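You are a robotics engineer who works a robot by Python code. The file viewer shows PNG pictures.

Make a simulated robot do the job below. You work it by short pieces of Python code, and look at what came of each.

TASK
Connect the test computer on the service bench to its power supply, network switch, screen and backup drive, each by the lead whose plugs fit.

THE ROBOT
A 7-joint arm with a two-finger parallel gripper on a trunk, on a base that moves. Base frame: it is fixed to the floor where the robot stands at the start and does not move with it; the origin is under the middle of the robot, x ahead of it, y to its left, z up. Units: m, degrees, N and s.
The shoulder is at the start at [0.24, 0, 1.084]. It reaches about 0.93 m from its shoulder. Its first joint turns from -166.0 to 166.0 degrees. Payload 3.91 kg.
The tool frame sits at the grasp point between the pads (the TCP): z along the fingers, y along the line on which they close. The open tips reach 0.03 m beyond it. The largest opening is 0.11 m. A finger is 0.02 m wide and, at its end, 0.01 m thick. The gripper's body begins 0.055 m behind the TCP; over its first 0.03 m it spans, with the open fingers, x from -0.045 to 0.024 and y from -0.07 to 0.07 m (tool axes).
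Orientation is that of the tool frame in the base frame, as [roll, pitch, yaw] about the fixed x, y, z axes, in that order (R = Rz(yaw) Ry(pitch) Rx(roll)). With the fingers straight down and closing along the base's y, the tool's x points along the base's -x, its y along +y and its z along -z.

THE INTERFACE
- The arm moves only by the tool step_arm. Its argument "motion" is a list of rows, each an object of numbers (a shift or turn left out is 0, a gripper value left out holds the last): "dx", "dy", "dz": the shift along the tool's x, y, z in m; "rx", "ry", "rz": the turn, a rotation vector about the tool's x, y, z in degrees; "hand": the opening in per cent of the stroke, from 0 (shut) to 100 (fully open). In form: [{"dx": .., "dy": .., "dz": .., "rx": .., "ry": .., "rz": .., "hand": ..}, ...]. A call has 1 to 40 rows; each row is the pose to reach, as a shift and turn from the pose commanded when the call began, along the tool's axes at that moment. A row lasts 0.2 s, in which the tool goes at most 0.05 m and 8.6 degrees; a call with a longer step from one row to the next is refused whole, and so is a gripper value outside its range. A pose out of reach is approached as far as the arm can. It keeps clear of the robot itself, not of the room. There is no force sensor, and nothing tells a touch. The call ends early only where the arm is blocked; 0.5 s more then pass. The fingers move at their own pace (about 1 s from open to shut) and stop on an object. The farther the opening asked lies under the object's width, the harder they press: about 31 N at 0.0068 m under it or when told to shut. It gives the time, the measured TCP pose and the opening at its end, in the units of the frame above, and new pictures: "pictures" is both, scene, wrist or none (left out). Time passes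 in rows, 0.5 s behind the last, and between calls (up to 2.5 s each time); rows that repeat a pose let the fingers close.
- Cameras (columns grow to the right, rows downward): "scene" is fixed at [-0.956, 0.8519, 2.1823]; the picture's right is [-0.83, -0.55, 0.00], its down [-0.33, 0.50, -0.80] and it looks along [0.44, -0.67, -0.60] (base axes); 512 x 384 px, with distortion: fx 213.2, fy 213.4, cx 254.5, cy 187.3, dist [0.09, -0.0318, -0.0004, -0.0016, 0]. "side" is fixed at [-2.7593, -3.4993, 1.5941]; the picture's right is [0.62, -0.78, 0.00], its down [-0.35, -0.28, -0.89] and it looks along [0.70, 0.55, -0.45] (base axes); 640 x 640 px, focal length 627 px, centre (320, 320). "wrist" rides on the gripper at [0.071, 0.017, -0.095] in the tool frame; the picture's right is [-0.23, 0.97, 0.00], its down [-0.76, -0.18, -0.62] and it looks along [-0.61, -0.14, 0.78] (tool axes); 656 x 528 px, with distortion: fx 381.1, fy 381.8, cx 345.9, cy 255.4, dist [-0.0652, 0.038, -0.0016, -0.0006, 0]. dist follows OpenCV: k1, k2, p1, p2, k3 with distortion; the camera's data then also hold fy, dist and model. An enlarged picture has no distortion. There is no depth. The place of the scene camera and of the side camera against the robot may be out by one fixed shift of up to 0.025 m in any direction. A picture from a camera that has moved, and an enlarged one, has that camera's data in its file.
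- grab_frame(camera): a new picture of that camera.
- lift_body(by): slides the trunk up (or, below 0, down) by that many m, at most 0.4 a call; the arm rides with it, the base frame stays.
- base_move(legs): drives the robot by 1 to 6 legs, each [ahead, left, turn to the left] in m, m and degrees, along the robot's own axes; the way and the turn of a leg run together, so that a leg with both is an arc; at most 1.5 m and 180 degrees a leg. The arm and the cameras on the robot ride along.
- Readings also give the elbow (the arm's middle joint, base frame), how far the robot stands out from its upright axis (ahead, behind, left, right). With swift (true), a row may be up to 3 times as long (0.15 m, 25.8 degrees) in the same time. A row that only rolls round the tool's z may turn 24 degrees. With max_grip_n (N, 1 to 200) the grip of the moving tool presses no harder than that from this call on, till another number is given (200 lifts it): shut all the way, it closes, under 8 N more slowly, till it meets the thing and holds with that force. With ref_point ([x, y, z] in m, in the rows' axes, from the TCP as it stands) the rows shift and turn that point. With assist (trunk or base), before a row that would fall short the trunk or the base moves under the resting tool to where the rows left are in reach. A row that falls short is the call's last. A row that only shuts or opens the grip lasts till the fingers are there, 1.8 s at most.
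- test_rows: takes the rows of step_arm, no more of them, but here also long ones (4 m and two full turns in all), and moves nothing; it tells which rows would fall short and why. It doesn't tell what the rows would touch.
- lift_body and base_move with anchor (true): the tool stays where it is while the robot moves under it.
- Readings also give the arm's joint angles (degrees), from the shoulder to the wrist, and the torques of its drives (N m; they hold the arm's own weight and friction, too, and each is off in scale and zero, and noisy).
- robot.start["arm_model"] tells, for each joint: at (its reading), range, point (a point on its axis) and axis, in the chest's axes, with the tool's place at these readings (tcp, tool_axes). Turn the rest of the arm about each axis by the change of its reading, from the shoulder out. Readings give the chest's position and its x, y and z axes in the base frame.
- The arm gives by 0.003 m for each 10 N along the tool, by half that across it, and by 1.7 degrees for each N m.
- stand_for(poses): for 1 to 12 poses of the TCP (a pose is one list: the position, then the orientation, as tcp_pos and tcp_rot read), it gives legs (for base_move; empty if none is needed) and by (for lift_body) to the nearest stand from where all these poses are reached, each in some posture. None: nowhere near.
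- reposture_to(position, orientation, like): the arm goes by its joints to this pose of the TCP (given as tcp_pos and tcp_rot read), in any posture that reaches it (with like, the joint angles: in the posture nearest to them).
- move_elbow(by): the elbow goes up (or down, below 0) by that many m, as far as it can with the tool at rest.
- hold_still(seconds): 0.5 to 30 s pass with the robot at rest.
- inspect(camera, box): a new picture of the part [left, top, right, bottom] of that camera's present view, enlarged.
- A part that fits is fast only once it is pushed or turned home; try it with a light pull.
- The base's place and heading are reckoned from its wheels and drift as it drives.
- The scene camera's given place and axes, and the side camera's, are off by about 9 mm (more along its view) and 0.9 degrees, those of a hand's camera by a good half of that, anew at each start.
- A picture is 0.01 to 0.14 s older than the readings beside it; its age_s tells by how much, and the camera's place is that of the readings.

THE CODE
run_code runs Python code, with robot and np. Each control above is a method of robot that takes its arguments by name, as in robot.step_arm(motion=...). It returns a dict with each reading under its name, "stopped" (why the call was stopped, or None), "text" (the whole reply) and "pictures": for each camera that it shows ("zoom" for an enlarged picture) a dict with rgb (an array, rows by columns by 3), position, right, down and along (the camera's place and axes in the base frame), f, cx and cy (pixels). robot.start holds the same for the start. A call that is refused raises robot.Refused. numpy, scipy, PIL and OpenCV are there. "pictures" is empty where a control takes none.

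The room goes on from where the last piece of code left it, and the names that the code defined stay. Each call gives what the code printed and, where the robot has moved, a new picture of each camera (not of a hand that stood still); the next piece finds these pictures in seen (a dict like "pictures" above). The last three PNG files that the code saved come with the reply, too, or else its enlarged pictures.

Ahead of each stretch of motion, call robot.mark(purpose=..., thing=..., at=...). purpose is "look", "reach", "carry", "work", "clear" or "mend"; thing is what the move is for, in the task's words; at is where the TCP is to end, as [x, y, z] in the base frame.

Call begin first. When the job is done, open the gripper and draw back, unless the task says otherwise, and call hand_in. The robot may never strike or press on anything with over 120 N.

Request:
begin()

```text
The code runs in /workdir/runs/start0.
t: 0.0
tcp_pos: [0.558, -0.27, 1.0563]
tcp_rot: [180.0, 0.1, -179.9]
grip_width: 0.1101
joint angles: [97.9, 98.6, -68.1, 113.7, -72.7, 106.1, -160.0]
joint torques: [-0.52, 8.95, 6.27, -0.72, 0.2, -0.04, 0.03]
elbow: [0.2227, -0.3562, 1.1505]
trunk travel left (down, up): [-0.599, 0.083]
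robot x, y, heading: [-0.0019, 0.0022, 0.2]
stands out: [0.604, 0.34, 0.34, 0.422]
chest position: [0.1405, 0.0007, 1.0845]
chest axes: [[1.0, 0.0, 0.0], [0.0, 1.0, 0.0], [0.0, 0.0, 1.0]]
at 0 s; pictures: scene, wrist, side
```

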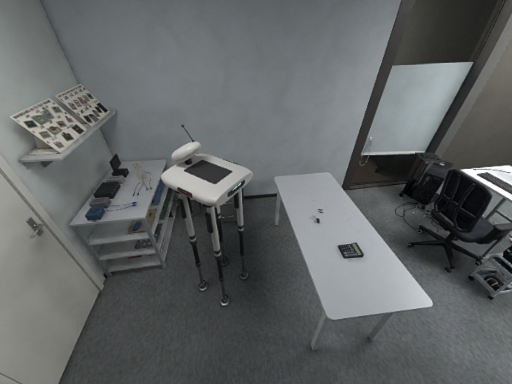

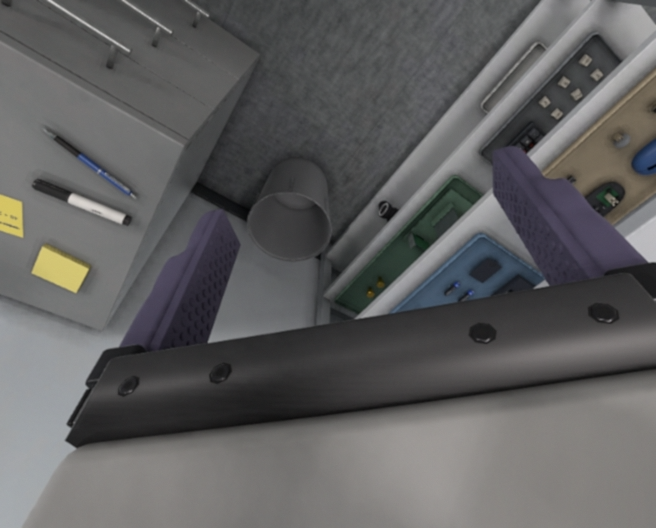

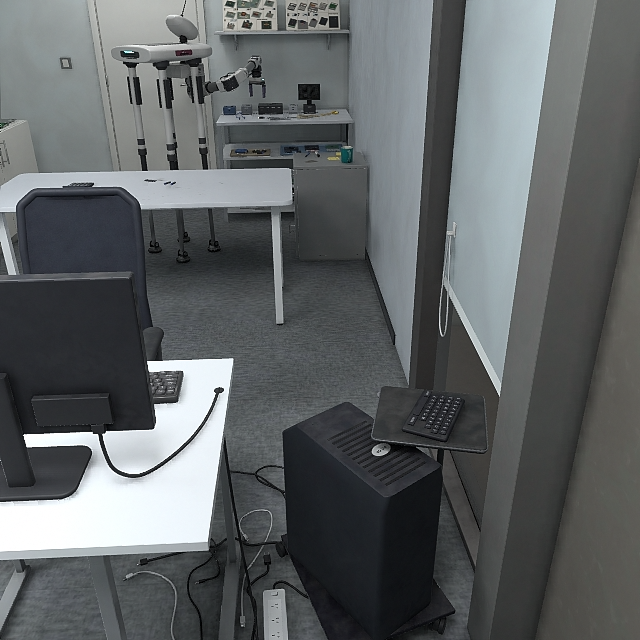

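```python
import json
print({k:(v if k not in('pictures',) else list(v)) for k,v in robot.start.items()})
from PIL import Image
def save(p,name,scale=1):
    im=Image.fromarray(p['rgb'] if isinstance(p,dict) else p)
    if scale!=1: im=im.resize((int(im.width*scale),int(im.height*scale)),Image.LANCZOS)
    im.save(name)
z1=robot.inspect(camera='scene',box=[60,140,190,240])['pictures']['zoom']
z2=robot.inspect(camera='side',box=[205,50,365,170])['pictures']['zoom']
for z in (z1,z2): print({k:(v if k!='rgb' else v.shape) for k,v in z.items()})
save(z1,'a.png');save(z2,'b.png')
```

```text
{'stopped': None, 'text': 't: 0.0\ntcp_pos: [0.558, -0.27, 1.0563]\ntcp_rot: [180.0, 0.1, -179.9]\ngrip_width: 0.1101\njoint angles: [97.9, 98.6, -68.1, 113.7, -72.7, 106.1, -160.0]\njoint torques: [-0.52, 8.95, 6.27, -0.72, 0.2, -0.04, 0.03]\nelbow: [0.2227, -0.3562, 1.1505]\ntrunk travel left (down, up): [-0.599, 0.083]\nrobot x, y, heading: [-0.0019, 0.0022, 0.2]\nstands out: [0.604, 0.34, 0.34, 0.422]\nchest position: [0.1405, 0.0007, 1.0845]\nchest axes: [[1.0, 0.0, 0.0], [0.0, 1.0, 0.0], [0.0, 0.0, 1.0]]', 't': 0.0, 'tcp_pos': [0.558, -0.27, 1.0563], 'tcp_rot': [180.0, 0.1, -179.9], 'grip_width': 0.1101, 'joint angles': [97.9, 98.6, -68.1, 113.7, -72.7, 106.1, -160.0], 'joint torques': [-0.52, 8.95, 6.27, -0.72, 0.2, -0.04, 0.03], 'elbow': [0.2227, -0.3562, 1.1505], 'trunk travel left (down, up)': [-0.599, 0.083], 'robot x, y, heading': [-0.0019, 0.0022, 0.2], 'stands out': [0.604, 0.34, 0.34, 0.422], 'chest position': [0.1405, 0.0007, 1.0845], 'chest axes': [[1.0, 0.0, 0.0], [0.0, 1.0, 0.0], [0.0, 0.0, 1.0]], 'pictures': ['scene', 'wrist', 'side'], 'arm_model': {'at': [97.9, 98.56, -68.07, 113.73, -72.75, 106.15, -160.04], 'range': [[-164.0, 164.0], [-66.0, 124.0], [-147.0, 147.0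], [2.0, 147.0], [-164.0, 164.0], [-115.0, 115.0], [-172.0, 172.0]], 'point': [[0.1, 0.0, 0.1], [0.1, 0.0, 0.0], [0.0853, -0.1058, 0.0161], [0.0838, -0.3552, 0.0666], [0.1965, -0.3501, 0.1087], [0.4175, -0.2698, 0.1768], [0.4175, -0.2698, 0.1068]], 'axis': [[0.0, 0.0, -1.0], [-0.9905, 0.1374, 0.0], [-0.1359, -0.9795, 0.1488], [-0.351, 0.188, 0.9173], [0.9028, 0.3279, 0.2783], [-0.3413, 0.9399, 0.0001], [0.0001, 0.0001, -1.0]], 'slides': [False, False, False, False, False, False, False], 'tcp': [0.4176, -0.2698, -0.0282], 'tool_axes': [[-1.0, 0.0001, -0.0001], [0.0001, 1.0, 0.0001], [0.0001, 0.0001, -1.0]]}}
{'position': array([-0.956 ,  0.8519,  2.1823]), 'right': array([-0.8348, -0.5506,  0.    ]), 'down': array([-0.3317,  0.503 , -0.7981]), 'along': array([ 0.4394, -0.6662, -0.6025]), 'f': 829.9, 'cx': 739.1, 'cy': 181.6, 'age_s': 0.094, 'rgb': (384, 512, 3)}
{'position': array([-2.7593, -3.4993,  1.5941]), 'right': array([ 0.621 , -0.7838,  0.    ]), 'down': array([-0.352 , -0.2789, -0.8935]), 'along': array([ 0.7003,  0.5549, -0.4491]), 'f': 2507.3, 'cx': 460.0, 'cy': 1160.0, 'age_s': 0.099, 'rgb': (640, 640, 3)}
at 0 s; pictures: a.png, b.png
```

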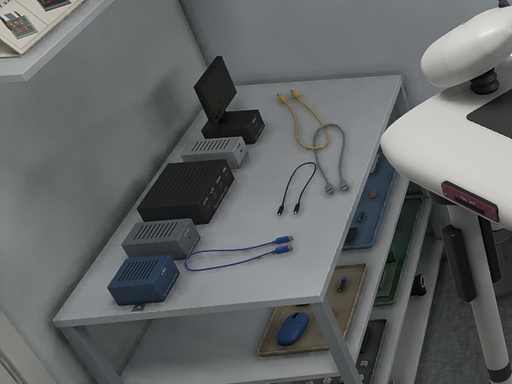

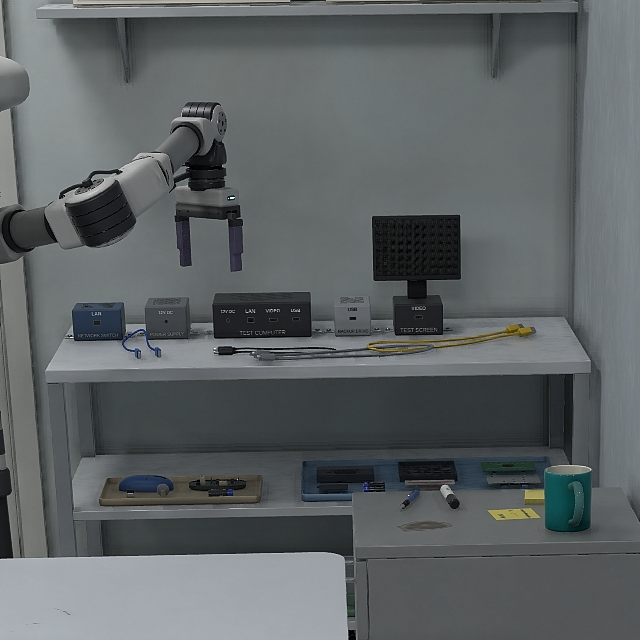

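```python
za=robot.inspect(camera='side',box=[215,95,285,150])['pictures']['zoom']
zb=robot.inspect(camera='side',box=[270,95,345,150])['pictures']['zoom']
zc=robot.inspect(camera='scene',box=[80,150,165,225])['pictures']['zoom']
for z in (za,zb,zc): print({k:(v if k!='rgb' else v.shape) for k,v in z.items()})
save(za,'a.png',1.5);save(zb,'b.png',1.5);save(zc,'c.png',2)
```

```text
{'position': array([-2.7593, -3.4993,  1.5941]), 'right': array([ 0.621 , -0.7838,  0.    ]), 'down': array([-0.352 , -0.2789, -0.8935]), 'along': array([ 0.7003,  0.5549, -0.4491]), 'f': 5731.0, 'cx': 960.0, 'cy': 2125.7, 'age_s': 0.099, 'rgb': (640, 640, 3)}
{'position': array([-2.7593, -3.4993,  1.5941]), 'right': array([ 0.621 , -0.7838,  0.    ]), 'down': array([-0.352 , -0.2789, -0.8935]), 'along': array([ 0.7003,  0.5549, -0.4491]), 'f': 5348.9, 'cx': 426.7, 'cy': 2005.3, 'age_s': 0.099, 'rgb': (640, 640, 3)}
{'position': array([-0.956 ,  0.8519,  2.1823]), 'right': array([-0.8348, -0.5506,  0.    ]), 'down': array([-0.3317,  0.503 , -0.7981]), 'along': array([ 0.4394, -0.6662, -0.6025]), 'f': 1111.7, 'cx': 919.7, 'cy': 190.6, 'age_s': 0.094, 'rgb': (384, 512, 3)}
at 0 s; pictures: a.png, b.png, c.png
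```

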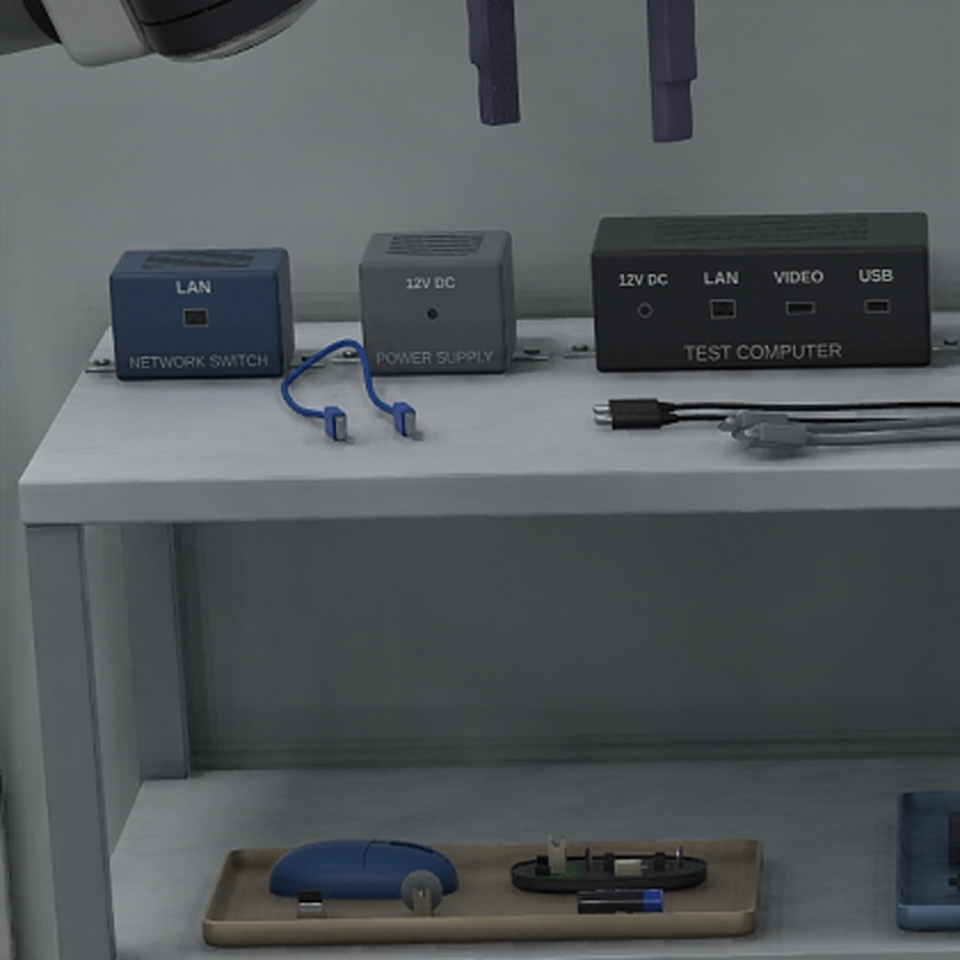

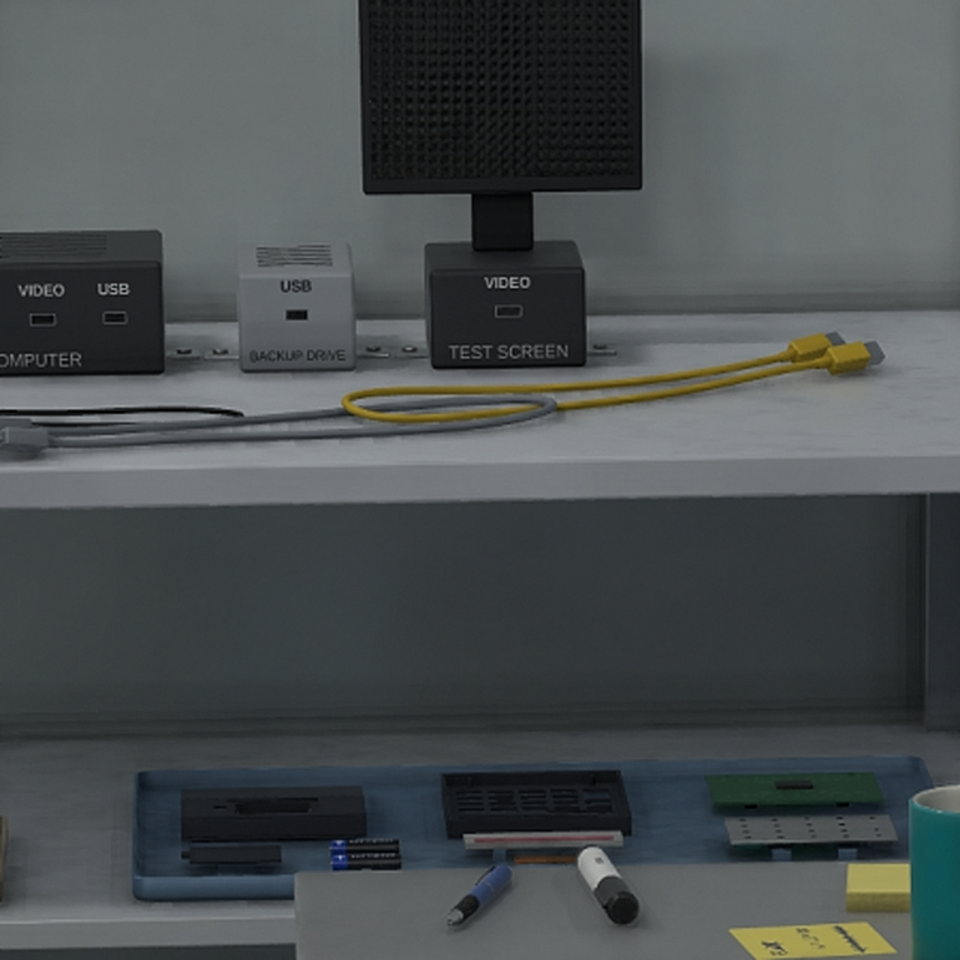

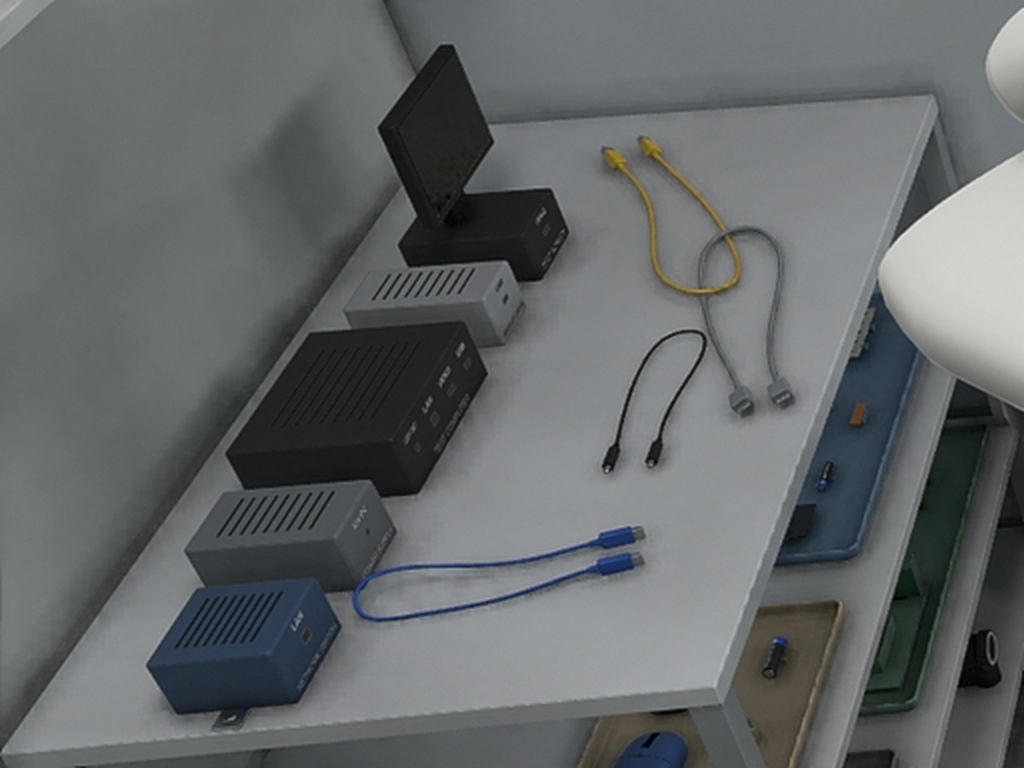

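```python
import cv2
from scipy.spatial.transform import Rotation as Rot
def ray(p,u,v):
    if p.get('dist') is not None:
        K=np.array([[p['f'],0,p['cx']],[0,p.get('fy',p['f']),p['cy']],[0,0,1]])
        x,y=cv2.undistortPoints(np.array([[[u,v]]],float),K,np.array(p['dist'],float))[0,0]
    else:
        x=(u-p['cx'])/p['f'];y=(v-p['cy'])/p.get('fy',p['f'])
    d=x*np.array(p['right'])+y*np.array(p['down'])+np.array(p['along'])
    return np.array(p['position'],float),d/np.linalg.norm(d)
def tri(*rs):
    A=np.zeros((3,3));b=np.zeros(3)
    for o,d in rs:
        M=np.eye(3)-np.outer(d,d);A+=M;b+=M@o
    X=np.linalg.solve(A,b)
    return X,[float(np.linalg.norm(np.cross(X-o,d))) for o,d in rs]
def onz(r,z):
    o,d=r;return o+d*(z-o[2])/d[2]
def proj(p,X):
    X=np.atleast_2d(X)-np.array(p['position'])
    c=np.c_[X@p['right'],X@p['down'],X@p['along']]
    K=np.array([[p['f'],0,p['cx']],[0,p.get('fy',p['f']),p['cy']],[0,0,1]])
    dist=np.array(p['dist'],float) if p.get('dist') is not None else np.zeros(5)
    return cv2.projectPoints(c,np.zeros(3),np.zeros(3),K,dist)[0][:,0]
np.set_printoptions(precision=4,suppress=True,linewidth=150)
pts={
'sw':((za,195/1.5,318/1.5),(zc,305/2,636/2)),
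'ps':((za,432/1.5,314/1.5),(zc,367/2,531/2)),
'cDC':((za,645/1.5,310/1.5),(zc,417/2,447/2)),
'cLAN':((za,722/1.5,309/1.5),(zc,435/2,418/2)),
'cVID':((za,800/1.5,308/1.5),(zc,451/2,390/2)),
'cUSB':((za,877/1.5,306/1.5),(zc,467/2,363/2)),
'bk':((zb,296/1.5,315/1.5),(zc,505/2,299/2)),
'scr':((zb,508/1.5,311/1.5),(zc,546/2,230/2)),
'cornerFL':((za,19/1.5,484/1.5),(zc,720/2,688/2)),
'blue1':((za,334/1.5,422/1.5),(zc,616/2,564/2)),
'blue2':((za,403/1.5,417/1.5),(zc,616/2,537/2)),
'yel1':((zb,808/1.5,348/1.5),(zc,614/2,159/2)),
'yel2':((zb,848/1.5,358/1.5),(zc,652/2,148/2)),
'cornerFR':((z2,591,362),(zc,934/2,95/2)),
'grey2':((za,782/1.5,436/1.5),(zc,780/2,390/2)),
'black2':((za,636/1.5,416/1.5),(zc,655/2,451/2)),
}
T0={}
for k,(a,b) in pts.items():
    X,e=tri(ray(*a),ray(*b));T0[k]=X;print(k,X,np.round(e,4))
print({k:(v if k!='rgb' else v.shape) for k,v in robot.start['pictures']['wrist'].items()})
```

```text
sw [0.9672 0.4016 0.82  ] [0.0026 0.0026]
ps [1.0595 0.2952 0.8214] [0.0025 0.0025]
cDC [1.1427 0.2    0.8222] [0.0032 0.0032]
cLAN [1.1722 0.1648 0.8226] [0.0032 0.0032]
cVID [1.2033 0.1303 0.8227] [0.0032 0.0032]
cUSB [1.2334 0.0957 0.8233] [0.0035 0.0035]
bk [1.3099 0.0086 0.8237] [0.0038 0.0038]
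scr [ 1.3993 -0.0935  0.8246] [0.0045 0.0045]
cornerFL [0.6498 0.2209 0.7817] [0.0043 0.0043]
blue1 [0.8598 0.1808 0.7942] [0.0033 0.0033]
blue2 [0.8936 0.1586 0.7951] [0.0032 0.0032]
yel1 [ 1.5184 -0.2445  0.8011] [0.0053 0.0053]
yel2 [ 1.5061 -0.2858  0.8   ] [0.0055 0.0055]
cornerFR [ 1.3461 -0.5674  0.7886] [0.0052 0.0052]
grey2 [ 0.9633 -0.0713  0.797 ] [0.0047 0.0047]
black2 [0.9826 0.0591 0.794 ] [0.0036 0.0036]
{'position': array([ 0.4838, -0.2527,  1.1503]), 'right': array([0.2262, 0.9741, 0.0021]), 'down': array([ 0.7619, -0.1783,  0.6225]), 'along': array([ 0.6069, -0.1391, -0.7825]), 'f': 381.1, 'cx': 345.9, 'cy': 255.4, 'fy': 381.8, 'dist': array([-0.0652,  0.038 , -0.0016, -0.0006,  0.    ]), 'model': 'radial', 'age_s': 0.087, 'rgb': (528, 656, 3)}
at 0 s; pictures: none, as the robot has not moved
```

```python
S=robot.start['pictures']
th=np.arctan2(*(T0['scr']-T0['sw'])[[1,0]])+np.pi/2
print(np.degrees(th))
def toB(X,th=th):
    X=np.array(X);c,s=np.cos(th),np.sin(th)
    return np.array([c*X[0]+s*X[1],-s*X[0]+c*X[1],X[2]])
for k,X in T0.items(): print(k,toB(X))
X,e=tri(ray(S['wrist'],186,140),ray(z2,352,492));print('cab',X,e,toB(X))
h=X[2]
for uv in [(355,548),(640,540),(625,490)]: print(toB(onz(ray(z2,*uv),h)))
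for uv in [(186,140),(100,330),(0,32)]: print('w',toB(onz(ray(S['wrist'],*uv),h)))
print('cab floor',toB(onz(ray(S['wrist'],260,55),0)), toB(onz(ray(S['side'],297,260),0)), toB(onz(ray(S['side'],366,260),0)))
print('bin',toB(onz(ray(S['wrist'],295,190),0)))
for uv in [(275,177),(329,172),(433,303),(329,319)]: print('table',toB(onz(ray(S['scene'],*uv),0.74)))
for uv in [(203,287),(225,302),(245,276),(224,262)]: print('feet',(onz(ray(S['scene'],*uv),0.02)))
q1=robot.inspect(camera='side',box=[232,120,252,140])['pictures']['zoom']
q2=robot.inspect(camera='side',box=[254,120,280,146])['pictures']['zoom']
q3=robot.inspect(camera='side',box=[322,118,344,140])['pictures']['zoom']
save(q1,'a.png');save(q2,'b.png');save(q3,'c.png')
```

```text
41.110216701645946
sw [ 0.9928 -0.3333  0.82  ]
ps [ 0.9923 -0.4742  0.8214]
cDC [ 0.9925 -0.6006  0.8222]
cLAN [ 0.9916 -0.6465  0.8226]
cVID [ 0.9923 -0.693   0.8227]
cUSB [ 0.9922 -0.7388  0.8233]
bk [ 0.9926 -0.8548  0.8237]
scr [ 0.9928 -0.9904  0.8246]
cornerFL [ 0.6348 -0.2608  0.7817]
blue1 [ 0.7667 -0.4291  0.7942]
blue2 [ 0.7775 -0.4681  0.7951]
yel1 [ 0.9833 -1.1826  0.8011]
yel2 [ 0.9469 -1.2057  0.8   ]
cornerFR [ 0.6411 -1.3126  0.7886]
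grey2 [ 0.679  -0.6871  0.797 ]
black2 [ 0.7792 -0.6015  0.794 ]
cab [ 0.646  -0.5315  0.6426] [0.02237505004871488, 0.02237505004871439] [ 0.1373 -0.8252  0.6426]
[-0.2447 -0.8459  0.6426]
[-0.2095 -1.32    0.6426]
[ 0.1855 -1.337   0.6426]
w [ 0.1365 -0.7995  0.6426]
w [ 0.1387 -1.2922  0.6426]
w [-0.0903 -0.8018  0.6426]
cab floor [ 0.1333 -0.8174  0.    ] [-0.2707 -0.8563  0.    ] [-0.2936 -1.3384  0.    ]
bin [ 0.4297 -1.1203  0.    ]
table [-0.6872 -0.7926  0.74  ]
table [-1.3647 -0.8085  0.74  ]
table [-1.3765  0.7353  0.74  ]
table [-0.6873  0.7506  0.74  ]
feet [0.1273 0.1673 0.02  ]
feet [-0.1567  0.1579  0.02  ]
feet [-0.1654 -0.1622  0.02  ]
feet [ 0.133  -0.1683  0.02  ]
at 0 s; pictures: a.png, b.png, c.png
```

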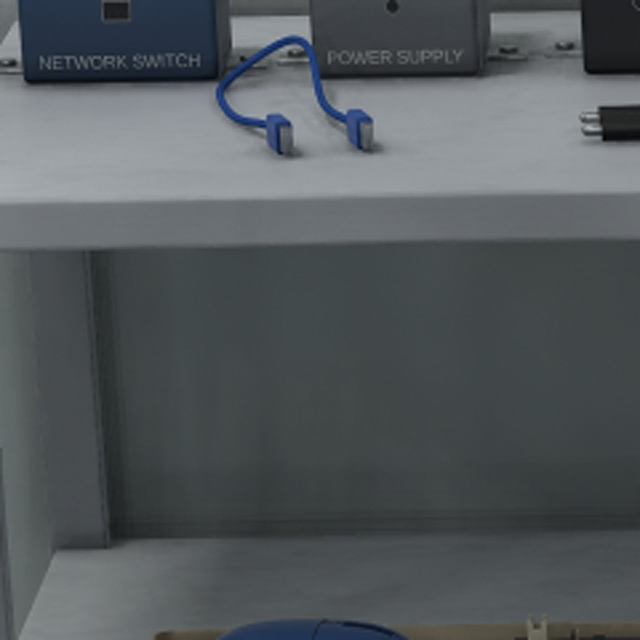

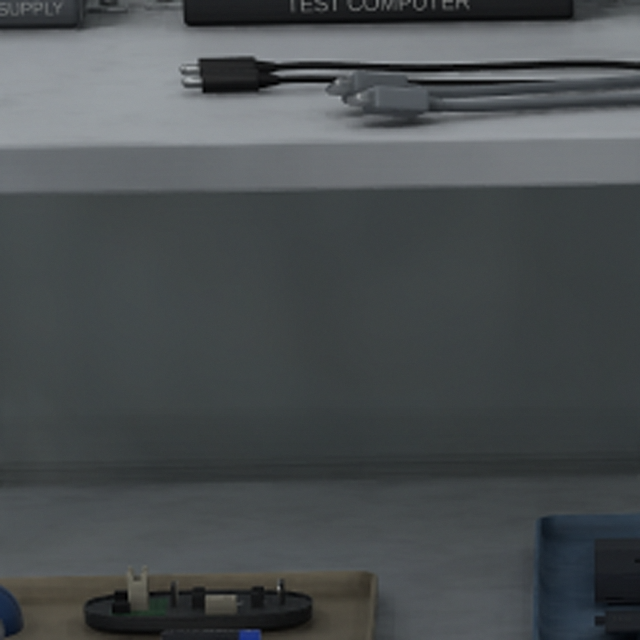

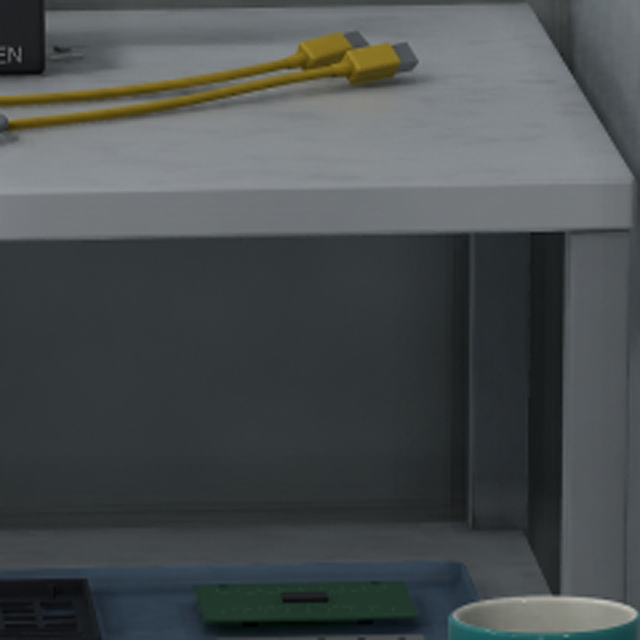

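```python
r1=robot.inspect(camera='scene',box=[140,115,300,315])['pictures']['zoom']
r2=robot.inspect(camera='side',box=[90,10,380,290])['pictures']['zoom']
r3=robot.inspect(camera='scene',box=[122,160,158,200])['pictures']['zoom']
save(r1,'a.png',2);save(r2,'b.png',1.5);save(r3,'c.png',2)
```

```text
at 0 s; pictures: a.png, b.png, c.png
```

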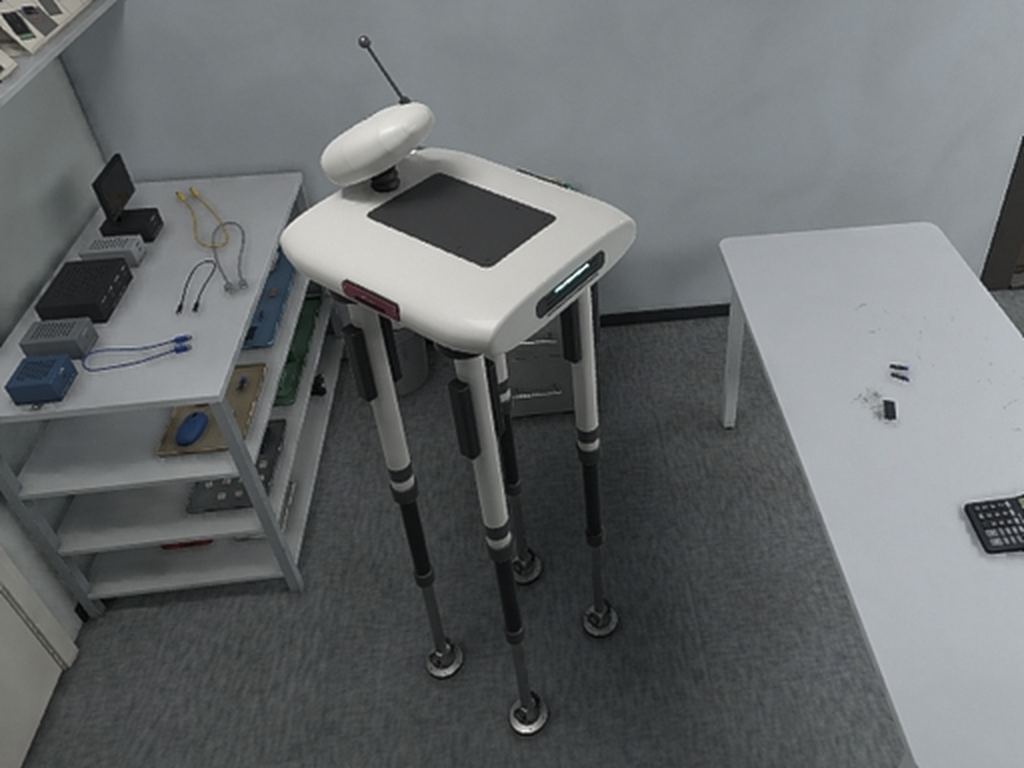

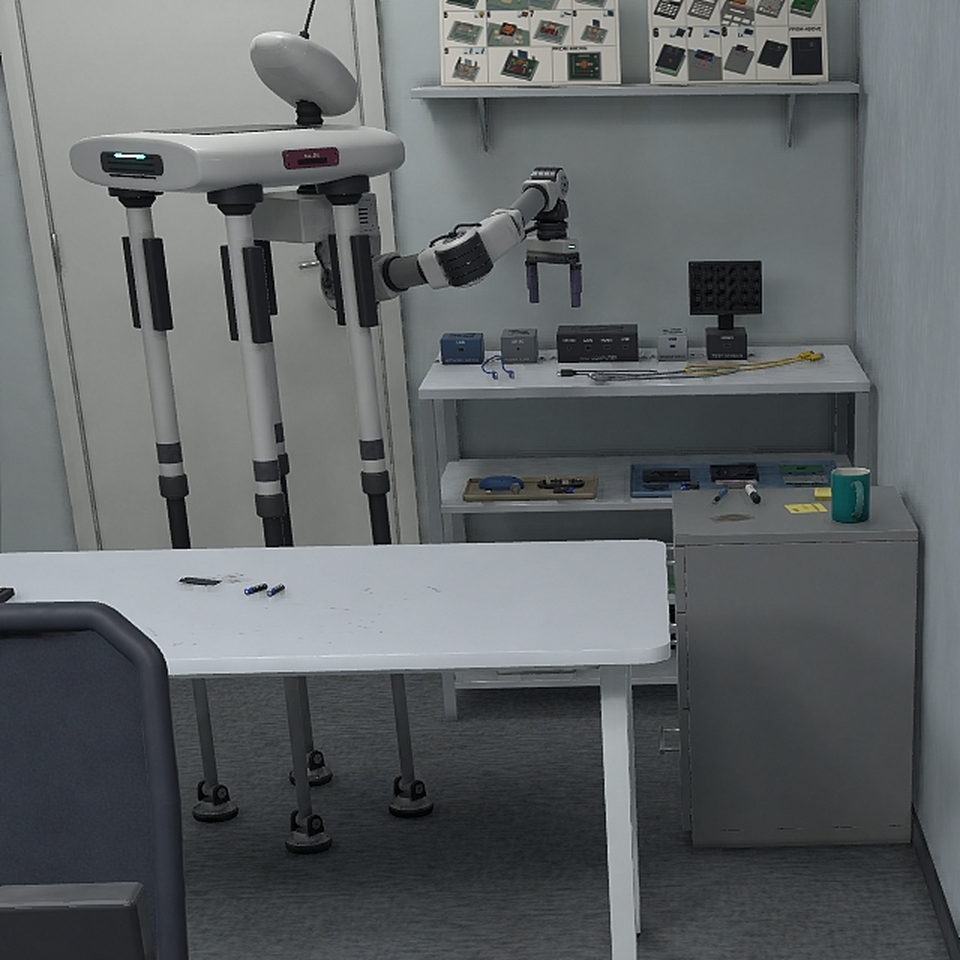

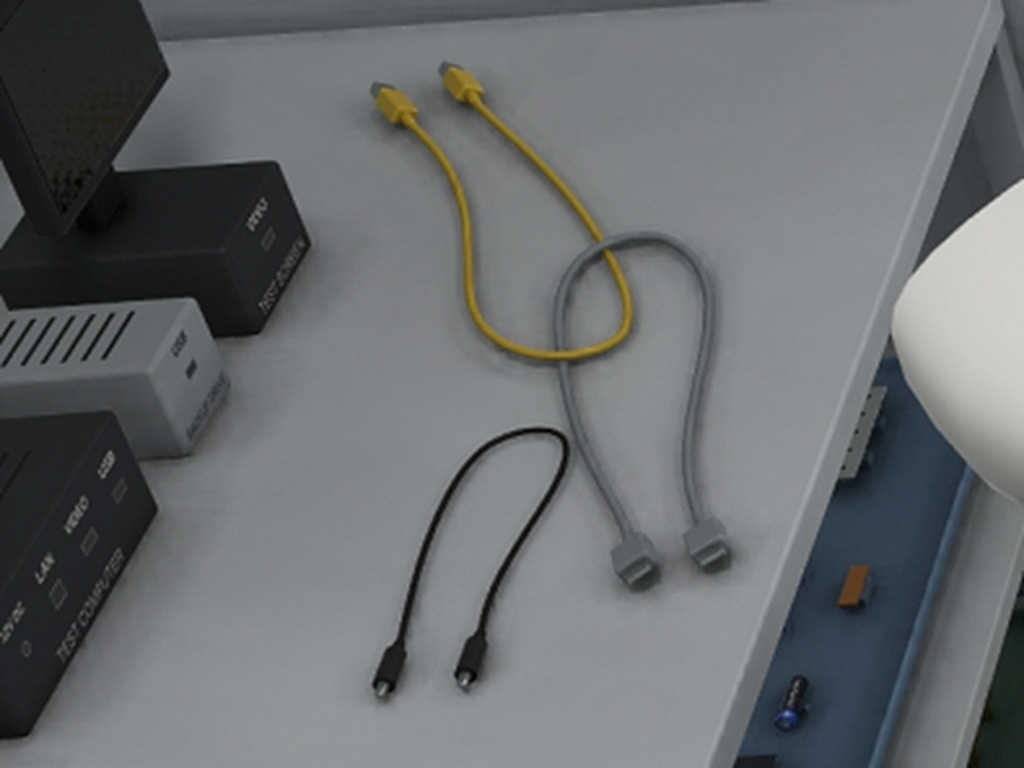

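```python
from scipy.optimize import least_squares
AM=robot.start['arm_model']
q0=np.array(AM['at']);AX=np.array(AM['axis']);AX/=np.linalg.norm(AX,axis=1)[:,None];PT=np.array(AM['point']);RG=np.array(AM['range'])
def fk(q,full=False):
    R=np.eye(3);t=np.zeros(3);ps=[];ax=[]
    for i in range(7):
        ps.append(R@PT[i]+t);ax.append(R@AX[i])
        Ri=Rot.from_rotvec(AX[i]*np.radians(q[i]-q0[i])).as_matrix()
        t=t+R@(PT[i]-Ri@PT[i]);R=R@Ri
    p=R@np.array(AM['tcp'])+t;Rt=R@np.array(AM['tool_axes']).T
    return (p,Rt,np.array(ps),np.array(ax)) if full else (p,Rt)
def Rz(a): return Rot.from_euler('z',a,degrees=True).as_matrix()
def Ry(a): return Rot.from_euler('y',a,degrees=True).as_matrix()
def Rx(a): return Rot.from_euler('x',a,degrees=True).as_matrix()
RD=np.diag([-1.,1,-1])
def toolR(head,tilt=0,roll=0):  # head: direction of tool -x; tilt: fingers lean forward; roll about the heading
    return Rz(head)@Rx(roll)@Ry(-tilt)@RD
def ik(p,R,qi,w=0.002):
    def f(q):
        pp,RR=fk(q)
        return np.r_[(pp-p)*100,Rot.from_matrix(RR@R.T).as_rotvec()*20,w*(q-qi)]
    r=least_squares(f,np.clip(qi,RG[:,0]+1,RG[:,1]-1),bounds=(RG[:,0],RG[:,1]))
    return r.x,np.linalg.norm(r.fun[:6])
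print(toolR(0,20))
def chestpose(pB,RB,stand,zc):
    u,v,h=stand
    p=Rz(-h)@(np.array(pB)-[u,v,0])-[0.14,0,zc]
    return p,Rz(-h)@RB
tasks={'blk':((0.79,-0.6,0.82),85,0),'ps':((0.96,-0.474,0.85),0,0),'cDC':((0.96,-0.6,0.85),0,0),
'yel':((0.983,-1.183,0.82),-55,10),'sw':((0.96,-0.333,0.85),0,10),'grey':((0.68,-0.69,0.82),80,0),'grey1':((0.72,-0.67,0.82),80,0),'greyhi':((0.68,-0.69,0.92),80,0),'scr':((0.96,-0.99,0.85),0,0),
'blue':((0.77,-0.43,0.82),-165,0),'bk':((0.96,-0.855,0.85),0,0)}
qf=np.array([60,98,-68,100,107,-90,20.])
for stand in [(0.29,-0.54,-45),(0.25,-0.48,-20),(0.30,-0.54,-60)]:
    print(stand)
    for k,(p,h,t) in tasks.items():
        pp,RR=chestpose(p,toolR(h,t),stand,1.12)
        qi=qf.copy();qi[6]=np.clip(30-h,-160,160)
        q,e=ik(pp,RR,qi)
        el=Rz(stand[2])@(fk(q,True)[2][3]+[0.14,0,1.12])+[stand[0],stand[1],0]
        print('  ',k,np.round(q),round(e,3),np.round(el,2))
```

```text
[[-0.9397  0.      0.342 ]
 [ 0.      1.      0.    ]
 [-0.342   0.     -0.9397]]
(0.29, -0.54, -45)
   blk [   5.   76. -101.  131.   72.  -92.   -2.] 0.002 [ 0.71 -0.95  1.02]
   ps [-25.  84. -93.  91.  84. -87.  71.] 0.001 [ 0.81 -0.8   1.08]
   cDC [ -7.  84. -94. 100.  83. -87.  63.] 0.001 [ 0.76 -0.9   1.08]
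   yel [ 23.  83. -95.  52.  81. -74.  41.] 0.002 [ 0.63 -1.03  1.07]
   sw [-45.  84. -93.  79.  74. -84.  79.] 0.001 [ 0.82 -0.68  1.08]
   grey [  28.   75. -109.  147.   70.  -94.   -4.] 2.269 [ 0.59 -1.03  1.01]
   grey1 [  23.   75. -107.  146.   68.  -93.   -1.] 0.002 [ 0.62 -1.02  1.02]
   greyhi [ 23.  96. -91. 147. 100. -86.  -2.] 3.567 [ 0.62 -1.03  1.16]
   scr [ 27.  86. -95.  85.  86. -85.  14.] 0.001 [ 0.6  -1.04  1.09]
   blue [ -39.  124. -147.  122.  164.   -8.  172.] 12.705 [ 0.77 -0.72  1.3 ]
   bk [ 20.  85. -95.  98.  85. -85.  33.] 0.0 [ 0.64 -1.02  1.09]
(0.25, -0.48, -20)
   blk [  57.   82. -105.  137.   74.  -86.  -23.] 0.001 [ 0.59 -0.9   1.06]
   ps [ 22.  84. -95. 104.  83. -86.  63.] 0.001 [ 0.76 -0.78  1.08]
   cDC [ 38.  85. -96. 106.  84. -85.  49.] 0.001 [ 0.7  -0.85  1.09]
   yel [ 36.  81. -84.  11.  80. -66.  11.] 3.555 [ 0.7  -0.84  1.07]
   sw [  4.  82. -94. 102.  72. -86.  78.] 0.001 [ 0.81 -0.68  1.07]
   grey [  85.   89. -112.  147.   73.  -80.  -36.] 0.931 [ 0.41 -0.92  1.1 ]
   grey1 [  77.   86. -109.  145.   72.  -82.  -30.] 0.001 [ 0.47 -0.92  1.09]
   greyhi [ 86.  94. -90. 147.  96. -88. -39.] 2.161 [ 0.41 -0.92  1.14]
   scr [ 53.  85. -93.  63.  87. -85. -10.] 0.001 [ 0.61 -0.9   1.09]
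   blue [   6.  124. -147.  131.  164.   -8.  172.] 9.899 [ 0.77 -0.68  1.3 ]
   bk [ 55.  86. -95.  87.  86. -84.  13.] 0.0 [ 0.6  -0.9   1.09]
(0.3, -0.54, -60)
   blk [-19.  76. -98. 122.  74. -91.  -3.] 0.001 [ 0.7  -0.95  1.03]
   ps [-48.  84. -92.  77.  85. -86.  65.] 0.001 [ 0.78 -0.79  1.08]
   cDC [-31.  84. -93.  89.  84. -87.  60.] 0.001 [ 0.75 -0.89  1.08]
   yel [  1.  83. -95.  49.  81. -75.  44.] 0.003 [ 0.62 -1.04  1.07]
   sw [-69.  84. -92.  61.  77. -82.  71.] 0.002 [ 0.77 -0.66  1.08]
   grey [   5.   72. -106.  145.   67.  -96.    2.] 0.002 [ 0.6  -1.04  1.  ]
   grey1 [  -2.   74. -102.  138.   70.  -94.    1.] 0.002 [ 0.63 -1.02  1.01]
   greyhi [  1.  95. -90. 147.  93. -86.   6.] 0.406 [ 0.62 -1.04  1.15]
   scr [  5.  85. -94.  80.  86. -85.  16.] 0.001 [ 0.61 -1.06  1.09]
   blue [ -60.  123. -147.  112.  164.  -17.  172.] 13.16 [ 0.74 -0.73  1.29]
   bk [ -3.  85. -94.  91.  85. -86.  35.] 0.001 [ 0.64 -1.03  1.08]
at 0 s; pictures: none, as the robot has not moved
```

```python
THD=np.degrees(th)
def eul(R): return Rot.from_matrix(R).as_euler('xyz',degrees=True)
def poseW(pB,RB): return list(map(float,np.r_[Rz(THD)@np.array(pB),eul(Rz(THD)@RB)]))
r=robot.stand_for(poses=[poseW(p,toolR(h,t)) for p,h,t in tasks.values()])
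print(r)
```

```text
{'stopped': None, 'text': 'legs: None\nby: None', 'legs': None, 'by': None, 'pictures': {}}
at 0 s; pictures: scene, wrist, side
```

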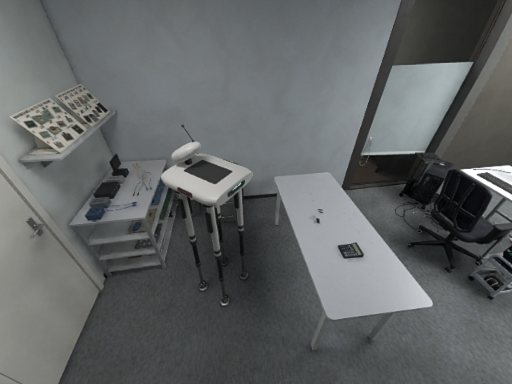

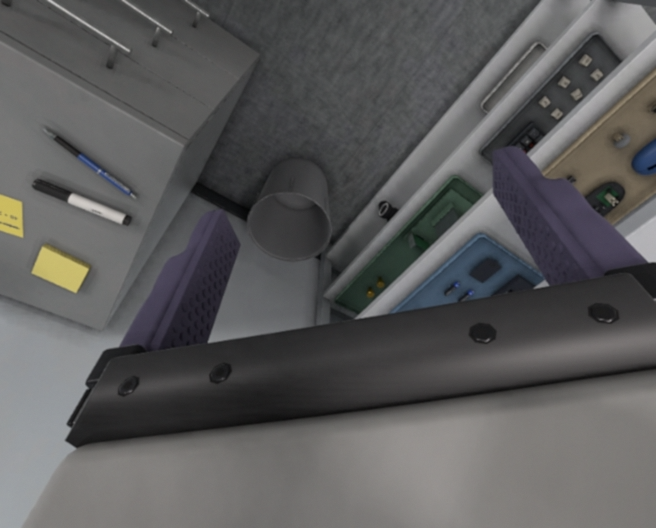

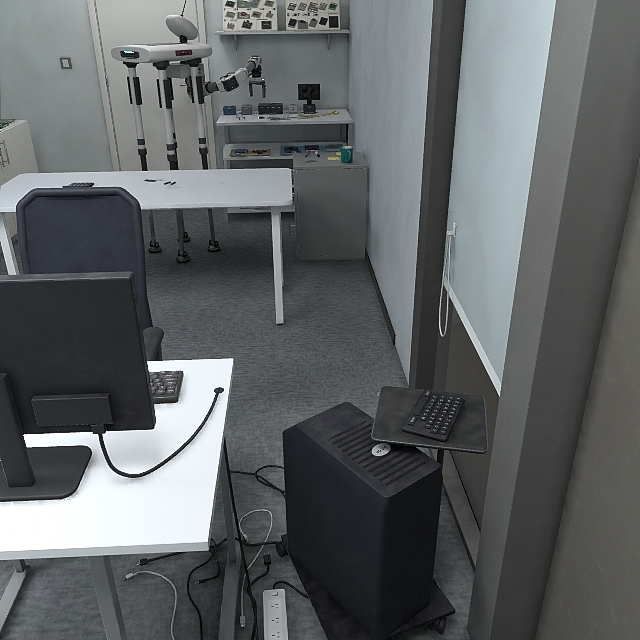

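```python
stand=(0.28,-0.48,-58)
tasks['yel']=((0.983,-1.183,0.82),-55,20);tasks['blue']=((0.77,-0.43,0.82),195,0)
tasks['look']=((0.79,-0.62,0.98),85,0)
for k,(p,h,t) in tasks.items():
    pp,RR=chestpose(p,toolR(h,t),stand,1.085)
    qi=qf.copy();qi[6]=np.clip(50-h,-160,160);qi[0]=10
    q,e=ik(pp,RR,qi)
    el=Rz(stand[2])@(fk(q,True)[2][3]+[0.14,0,1.085])+[stand[0],stand[1],0]
    print('  ',k,np.round(q),round(e,3),np.round(el,2))
qlook=q;plook=pp+[0.14,0,1.085];Rlook=RR
print(plook,eul(Rlook))
# joint-space straight path, for a feel
for s in np.linspace(0,1,9):
    qq=q0+(qlook-q0)*s;p,R,ps,_=fk(qq,True);print(round(s,2),p+[0.14,0,1.085],R[:,2])
```

```text
blk [ -8.  86. -98. 125.  82. -86. -10.] 0.001 [ 0.66 -0.94  1.05]
   ps [-38.  88. -92.  81.  88. -88.  62.] 0.001 [ 0.76 -0.77  1.07]
   cDC [-22.  88. -93.  90.  88. -87.  54.] 0.0 [ 0.72 -0.87  1.07]
   yel [  2.  86. -96.  42.  79. -67.  40.] 0.003 [ 0.62 -0.98  1.06]
   sw [-56.  88. -93.  71.  80. -84.  71.] 0.001 [ 0.77 -0.66  1.07]
   grey [  16.   88. -102.  146.   79.  -85.   -8.] 0.001 [ 0.54 -1.02  1.06]
   grey1 [   9.   87. -100.  139.   80.  -85.   -8.] 0.001 [ 0.58 -1.    1.06]
   greyhi [ 17.  97. -83. 146.  99. -88.  -9.] 0.001 [ 0.53 -1.02  1.13]
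   scr [  6.  88. -92.  69.  89. -88.   6.] 0.001 [ 0.6  -0.99  1.07]
   blue [ -35.   84.  -95.  115.   82.  -88. -103.] 0.001 [ 0.75 -0.79  1.04]
   bk [  2.  88. -93.  85.  89. -87.  25.] 0.001 [ 0.62 -0.98  1.07]
   look [ -4. 102. -80. 124. 106. -91. -14.] 0.0 [ 0.64 -0.95  1.17]
[0.389  0.3583 0.98  ] [180.   0. -37.]
0.0 [ 0.5576 -0.2698  1.0568] [ 0.0001  0.0001 -1.    ]
0.12 [ 0.6301 -0.0802  1.0781] [ 0.1002  0.5168 -0.8502]
0.25 [0.6438 0.0882 1.1478] [ 0.0189  0.8857 -0.4639]
0.38 [0.6468 0.2075 1.2232] [-0.0026  0.9988 -0.0492]
0.5 [0.6606 0.2977 1.254 ] [0.1392 0.9791 0.1481]
0.62 [0.6587 0.3788 1.2145] [0.3085 0.9512 0.0024]
0.75 [0.6036 0.4352 1.1216] [ 0.309   0.8611 -0.4037]
0.88 [0.4972 0.4308 1.0258] [ 0.1326  0.551  -0.8239]
1.0 [0.389  0.3583 0.98  ] [-0. -0. -1.]
at 0 s; pictures: none, as the robot has not moved
```

```python
def W(pB): return Rz(THD)@np.array(pB,float)
def lst(x): return [float(a) for a in x]
robot.mark(purpose='reach',thing='power lead plug',at=lst(W((0.78,-0.60,0.815))))
r=robot.reposture_to(position=lst(plook),orientation=lst(eul(Rlook)),like=lst(qlook))
print(r['text'])
```

```text
t: 5.1
tcp_pos: [0.3896, 0.3578, 0.98]
tcp_rot: [-179.8, -0.1, -36.9]
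grip_width: 0.1101
joint angles: [-4.1, 99.9, -78.8, 124.1, 104.2, -93.6, -13.5]
joint torques: [0.02, 8.55, 5.91, -0.75, 0.17, -0.12, 0.01]
elbow: [0.5881, 0.0581, 1.1524]
trunk travel left (down, up): [-0.599, 0.083]
robot x, y, heading: [-0.0019, 0.0022, 0.2]
stands out: [0.662, 0.34, 0.421, 0.34]
chest position: [0.14, -0.0004, 1.0857]
chest axes: [[1.0, 0.0, 0.0001], [0.0, 1.0, -0.0001], [-0.0001, 0.0001, 1.0]]
at 5 s; pictures: scene, wrist, side
```

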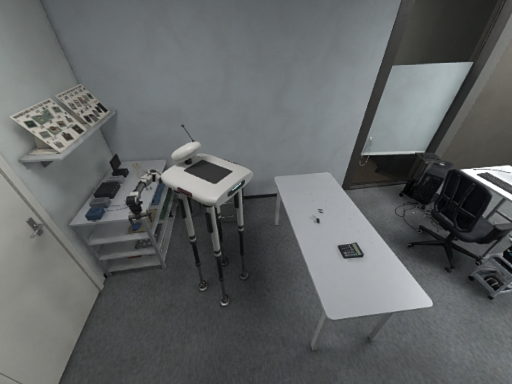

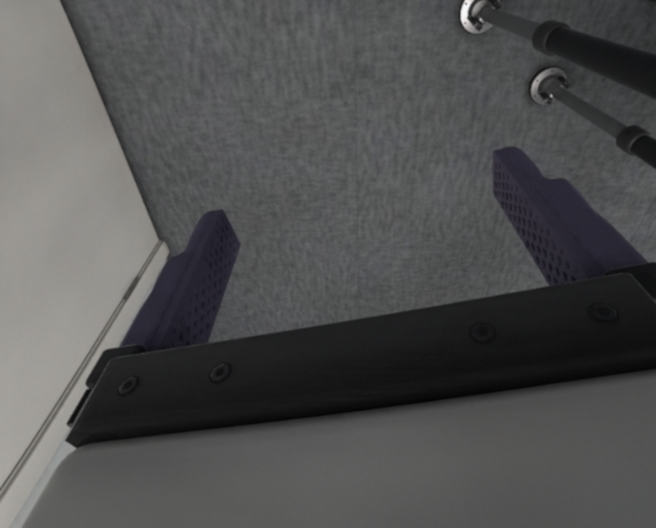

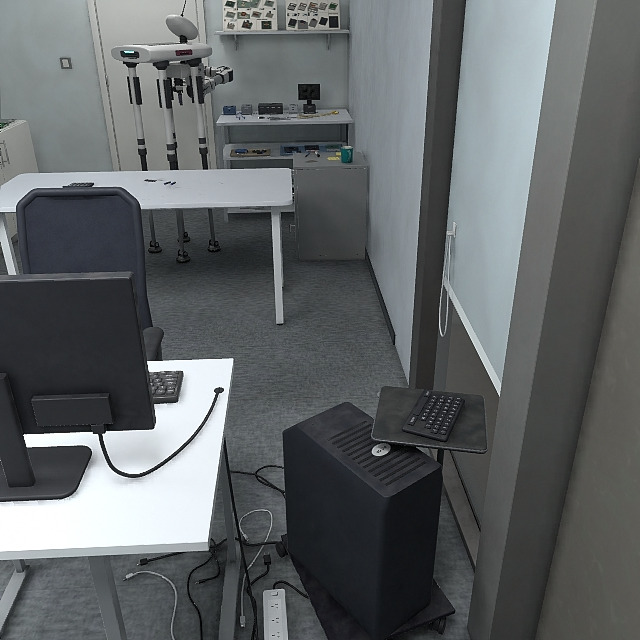

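```python
hd=THD+stand[2]
d=Rz(-hd)@W((stand[0],stand[1],0))
print(hd,d)
r=robot.base_move(legs=[[0,0,float(hd)],[float(d[0]),float(d[1]),0]])
print(r['text'])
```

```text
-16.889783298354054 [ 0.5554 -0.0169  0.    ]
t: 9.4
tcp_pos: [0.9969, 0.0654, 0.9793]
tcp_rot: [-179.7, 0.0, -52.7]
grip_width: 0.1101
joint angles: [-4.0, 99.9, -78.8, 124.1, 104.2, -93.5, -13.5]
joint torques: [-0.37, 8.99, 6.62, -0.58, 0.12, -0.03, 0.08]
elbow: [1.1114, -0.2751, 1.1567]
trunk travel left (down, up): [-0.6, 0.082]
robot x, y, heading: [0.5295, -0.1702, -15.7]
stands out: [0.662, 0.34, 0.421, 0.34]
chest position: [0.6614, -0.2108, 1.0847]
chest axes: [[0.9622, -0.2724, 0.0005], [0.2724, 0.9622, 0.0], [-0.0004, 0.0001, 1.0]]
at 9 s; pictures: scene, wrist, side
```

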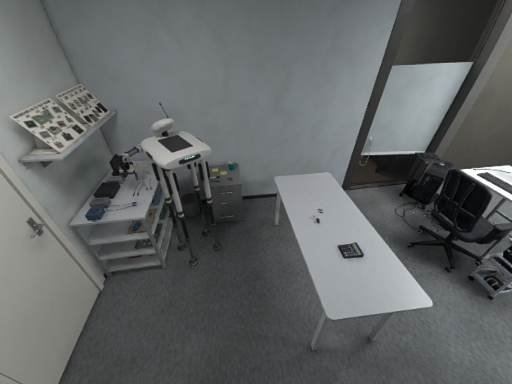

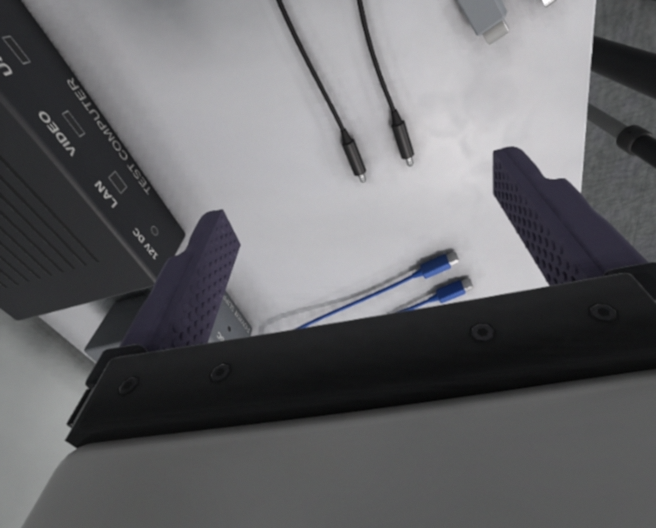

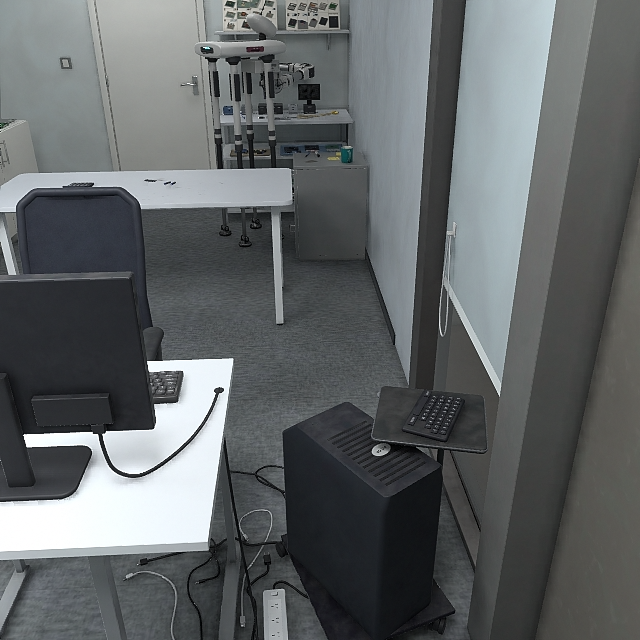

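```python
last=r
def info(p): return {k:(v if k!='rgb' else v.shape) for k,v in p.items()}
def zoom(box,cam='wrist'):
    return robot.inspect(camera=cam,box=[int(b) for b in box])['pictures']['zoom']
V={}
V[1]={'r':r,'full':seen['wrist']}
print(info(seen['wrist']))
rr=robot.inspect(camera='wrist',box=[325,95,435,190]);print(rr.keys(),rr['text'])
V[1]['blk']=rr['pictures']['zoom'];print(info(V[1]['blk']))
V[1]['ports']=zoom([0,20,270,270])
V[1]['blue']=zoom([395,230,495,315])
V[1]['grey']=zoom([450,0,560,88])
save(V[1]['blk'],'a.png',1.5);save(V[1]['ports'],'b.png',1.5)
save(np.hstack([V[1]['blue']['rgb'],V[1]['grey']['rgb']]),'c.png')
```

```text
{'position': array([ 1.0256, -0.0001,  1.0738]), 'right': array([-0.9121, -0.41  , -0.004 ]), 'down': array([-0.3224,  0.7113,  0.6246]), 'along': array([-0.2532,  0.571 , -0.7809]), 'f': 381.1, 'cx': 345.9, 'cy': 255.4, 'fy': 381.8, 'dist': array([-0.0652,  0.038 , -0.0016, -0.0006,  0.    ]), 'model': 'radial', 'age_s': 0.094, 'rgb': (528, 656, 3)}
dict_keys(['stopped', 'text', '5.46 times; it has an f, cx and cy of its own', 'pictures']) 5.46 times; it has an f, cx and cy of its own
{'position': array([ 1.0256, -0.0001,  1.0738]), 'right': array([-0.9121, -0.41  , -0.004 ]), 'down': array([-0.3224,  0.7113,  0.6246]), 'along': array([-0.2532,  0.571 , -0.7809]), 'f': 2082.3, 'cx': 138.7, 'cy': 884.5, 'age_s': 0.094, 'rgb': (527, 656, 3)}
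at 9 s; pictures: a.png, b.png, c.png
```

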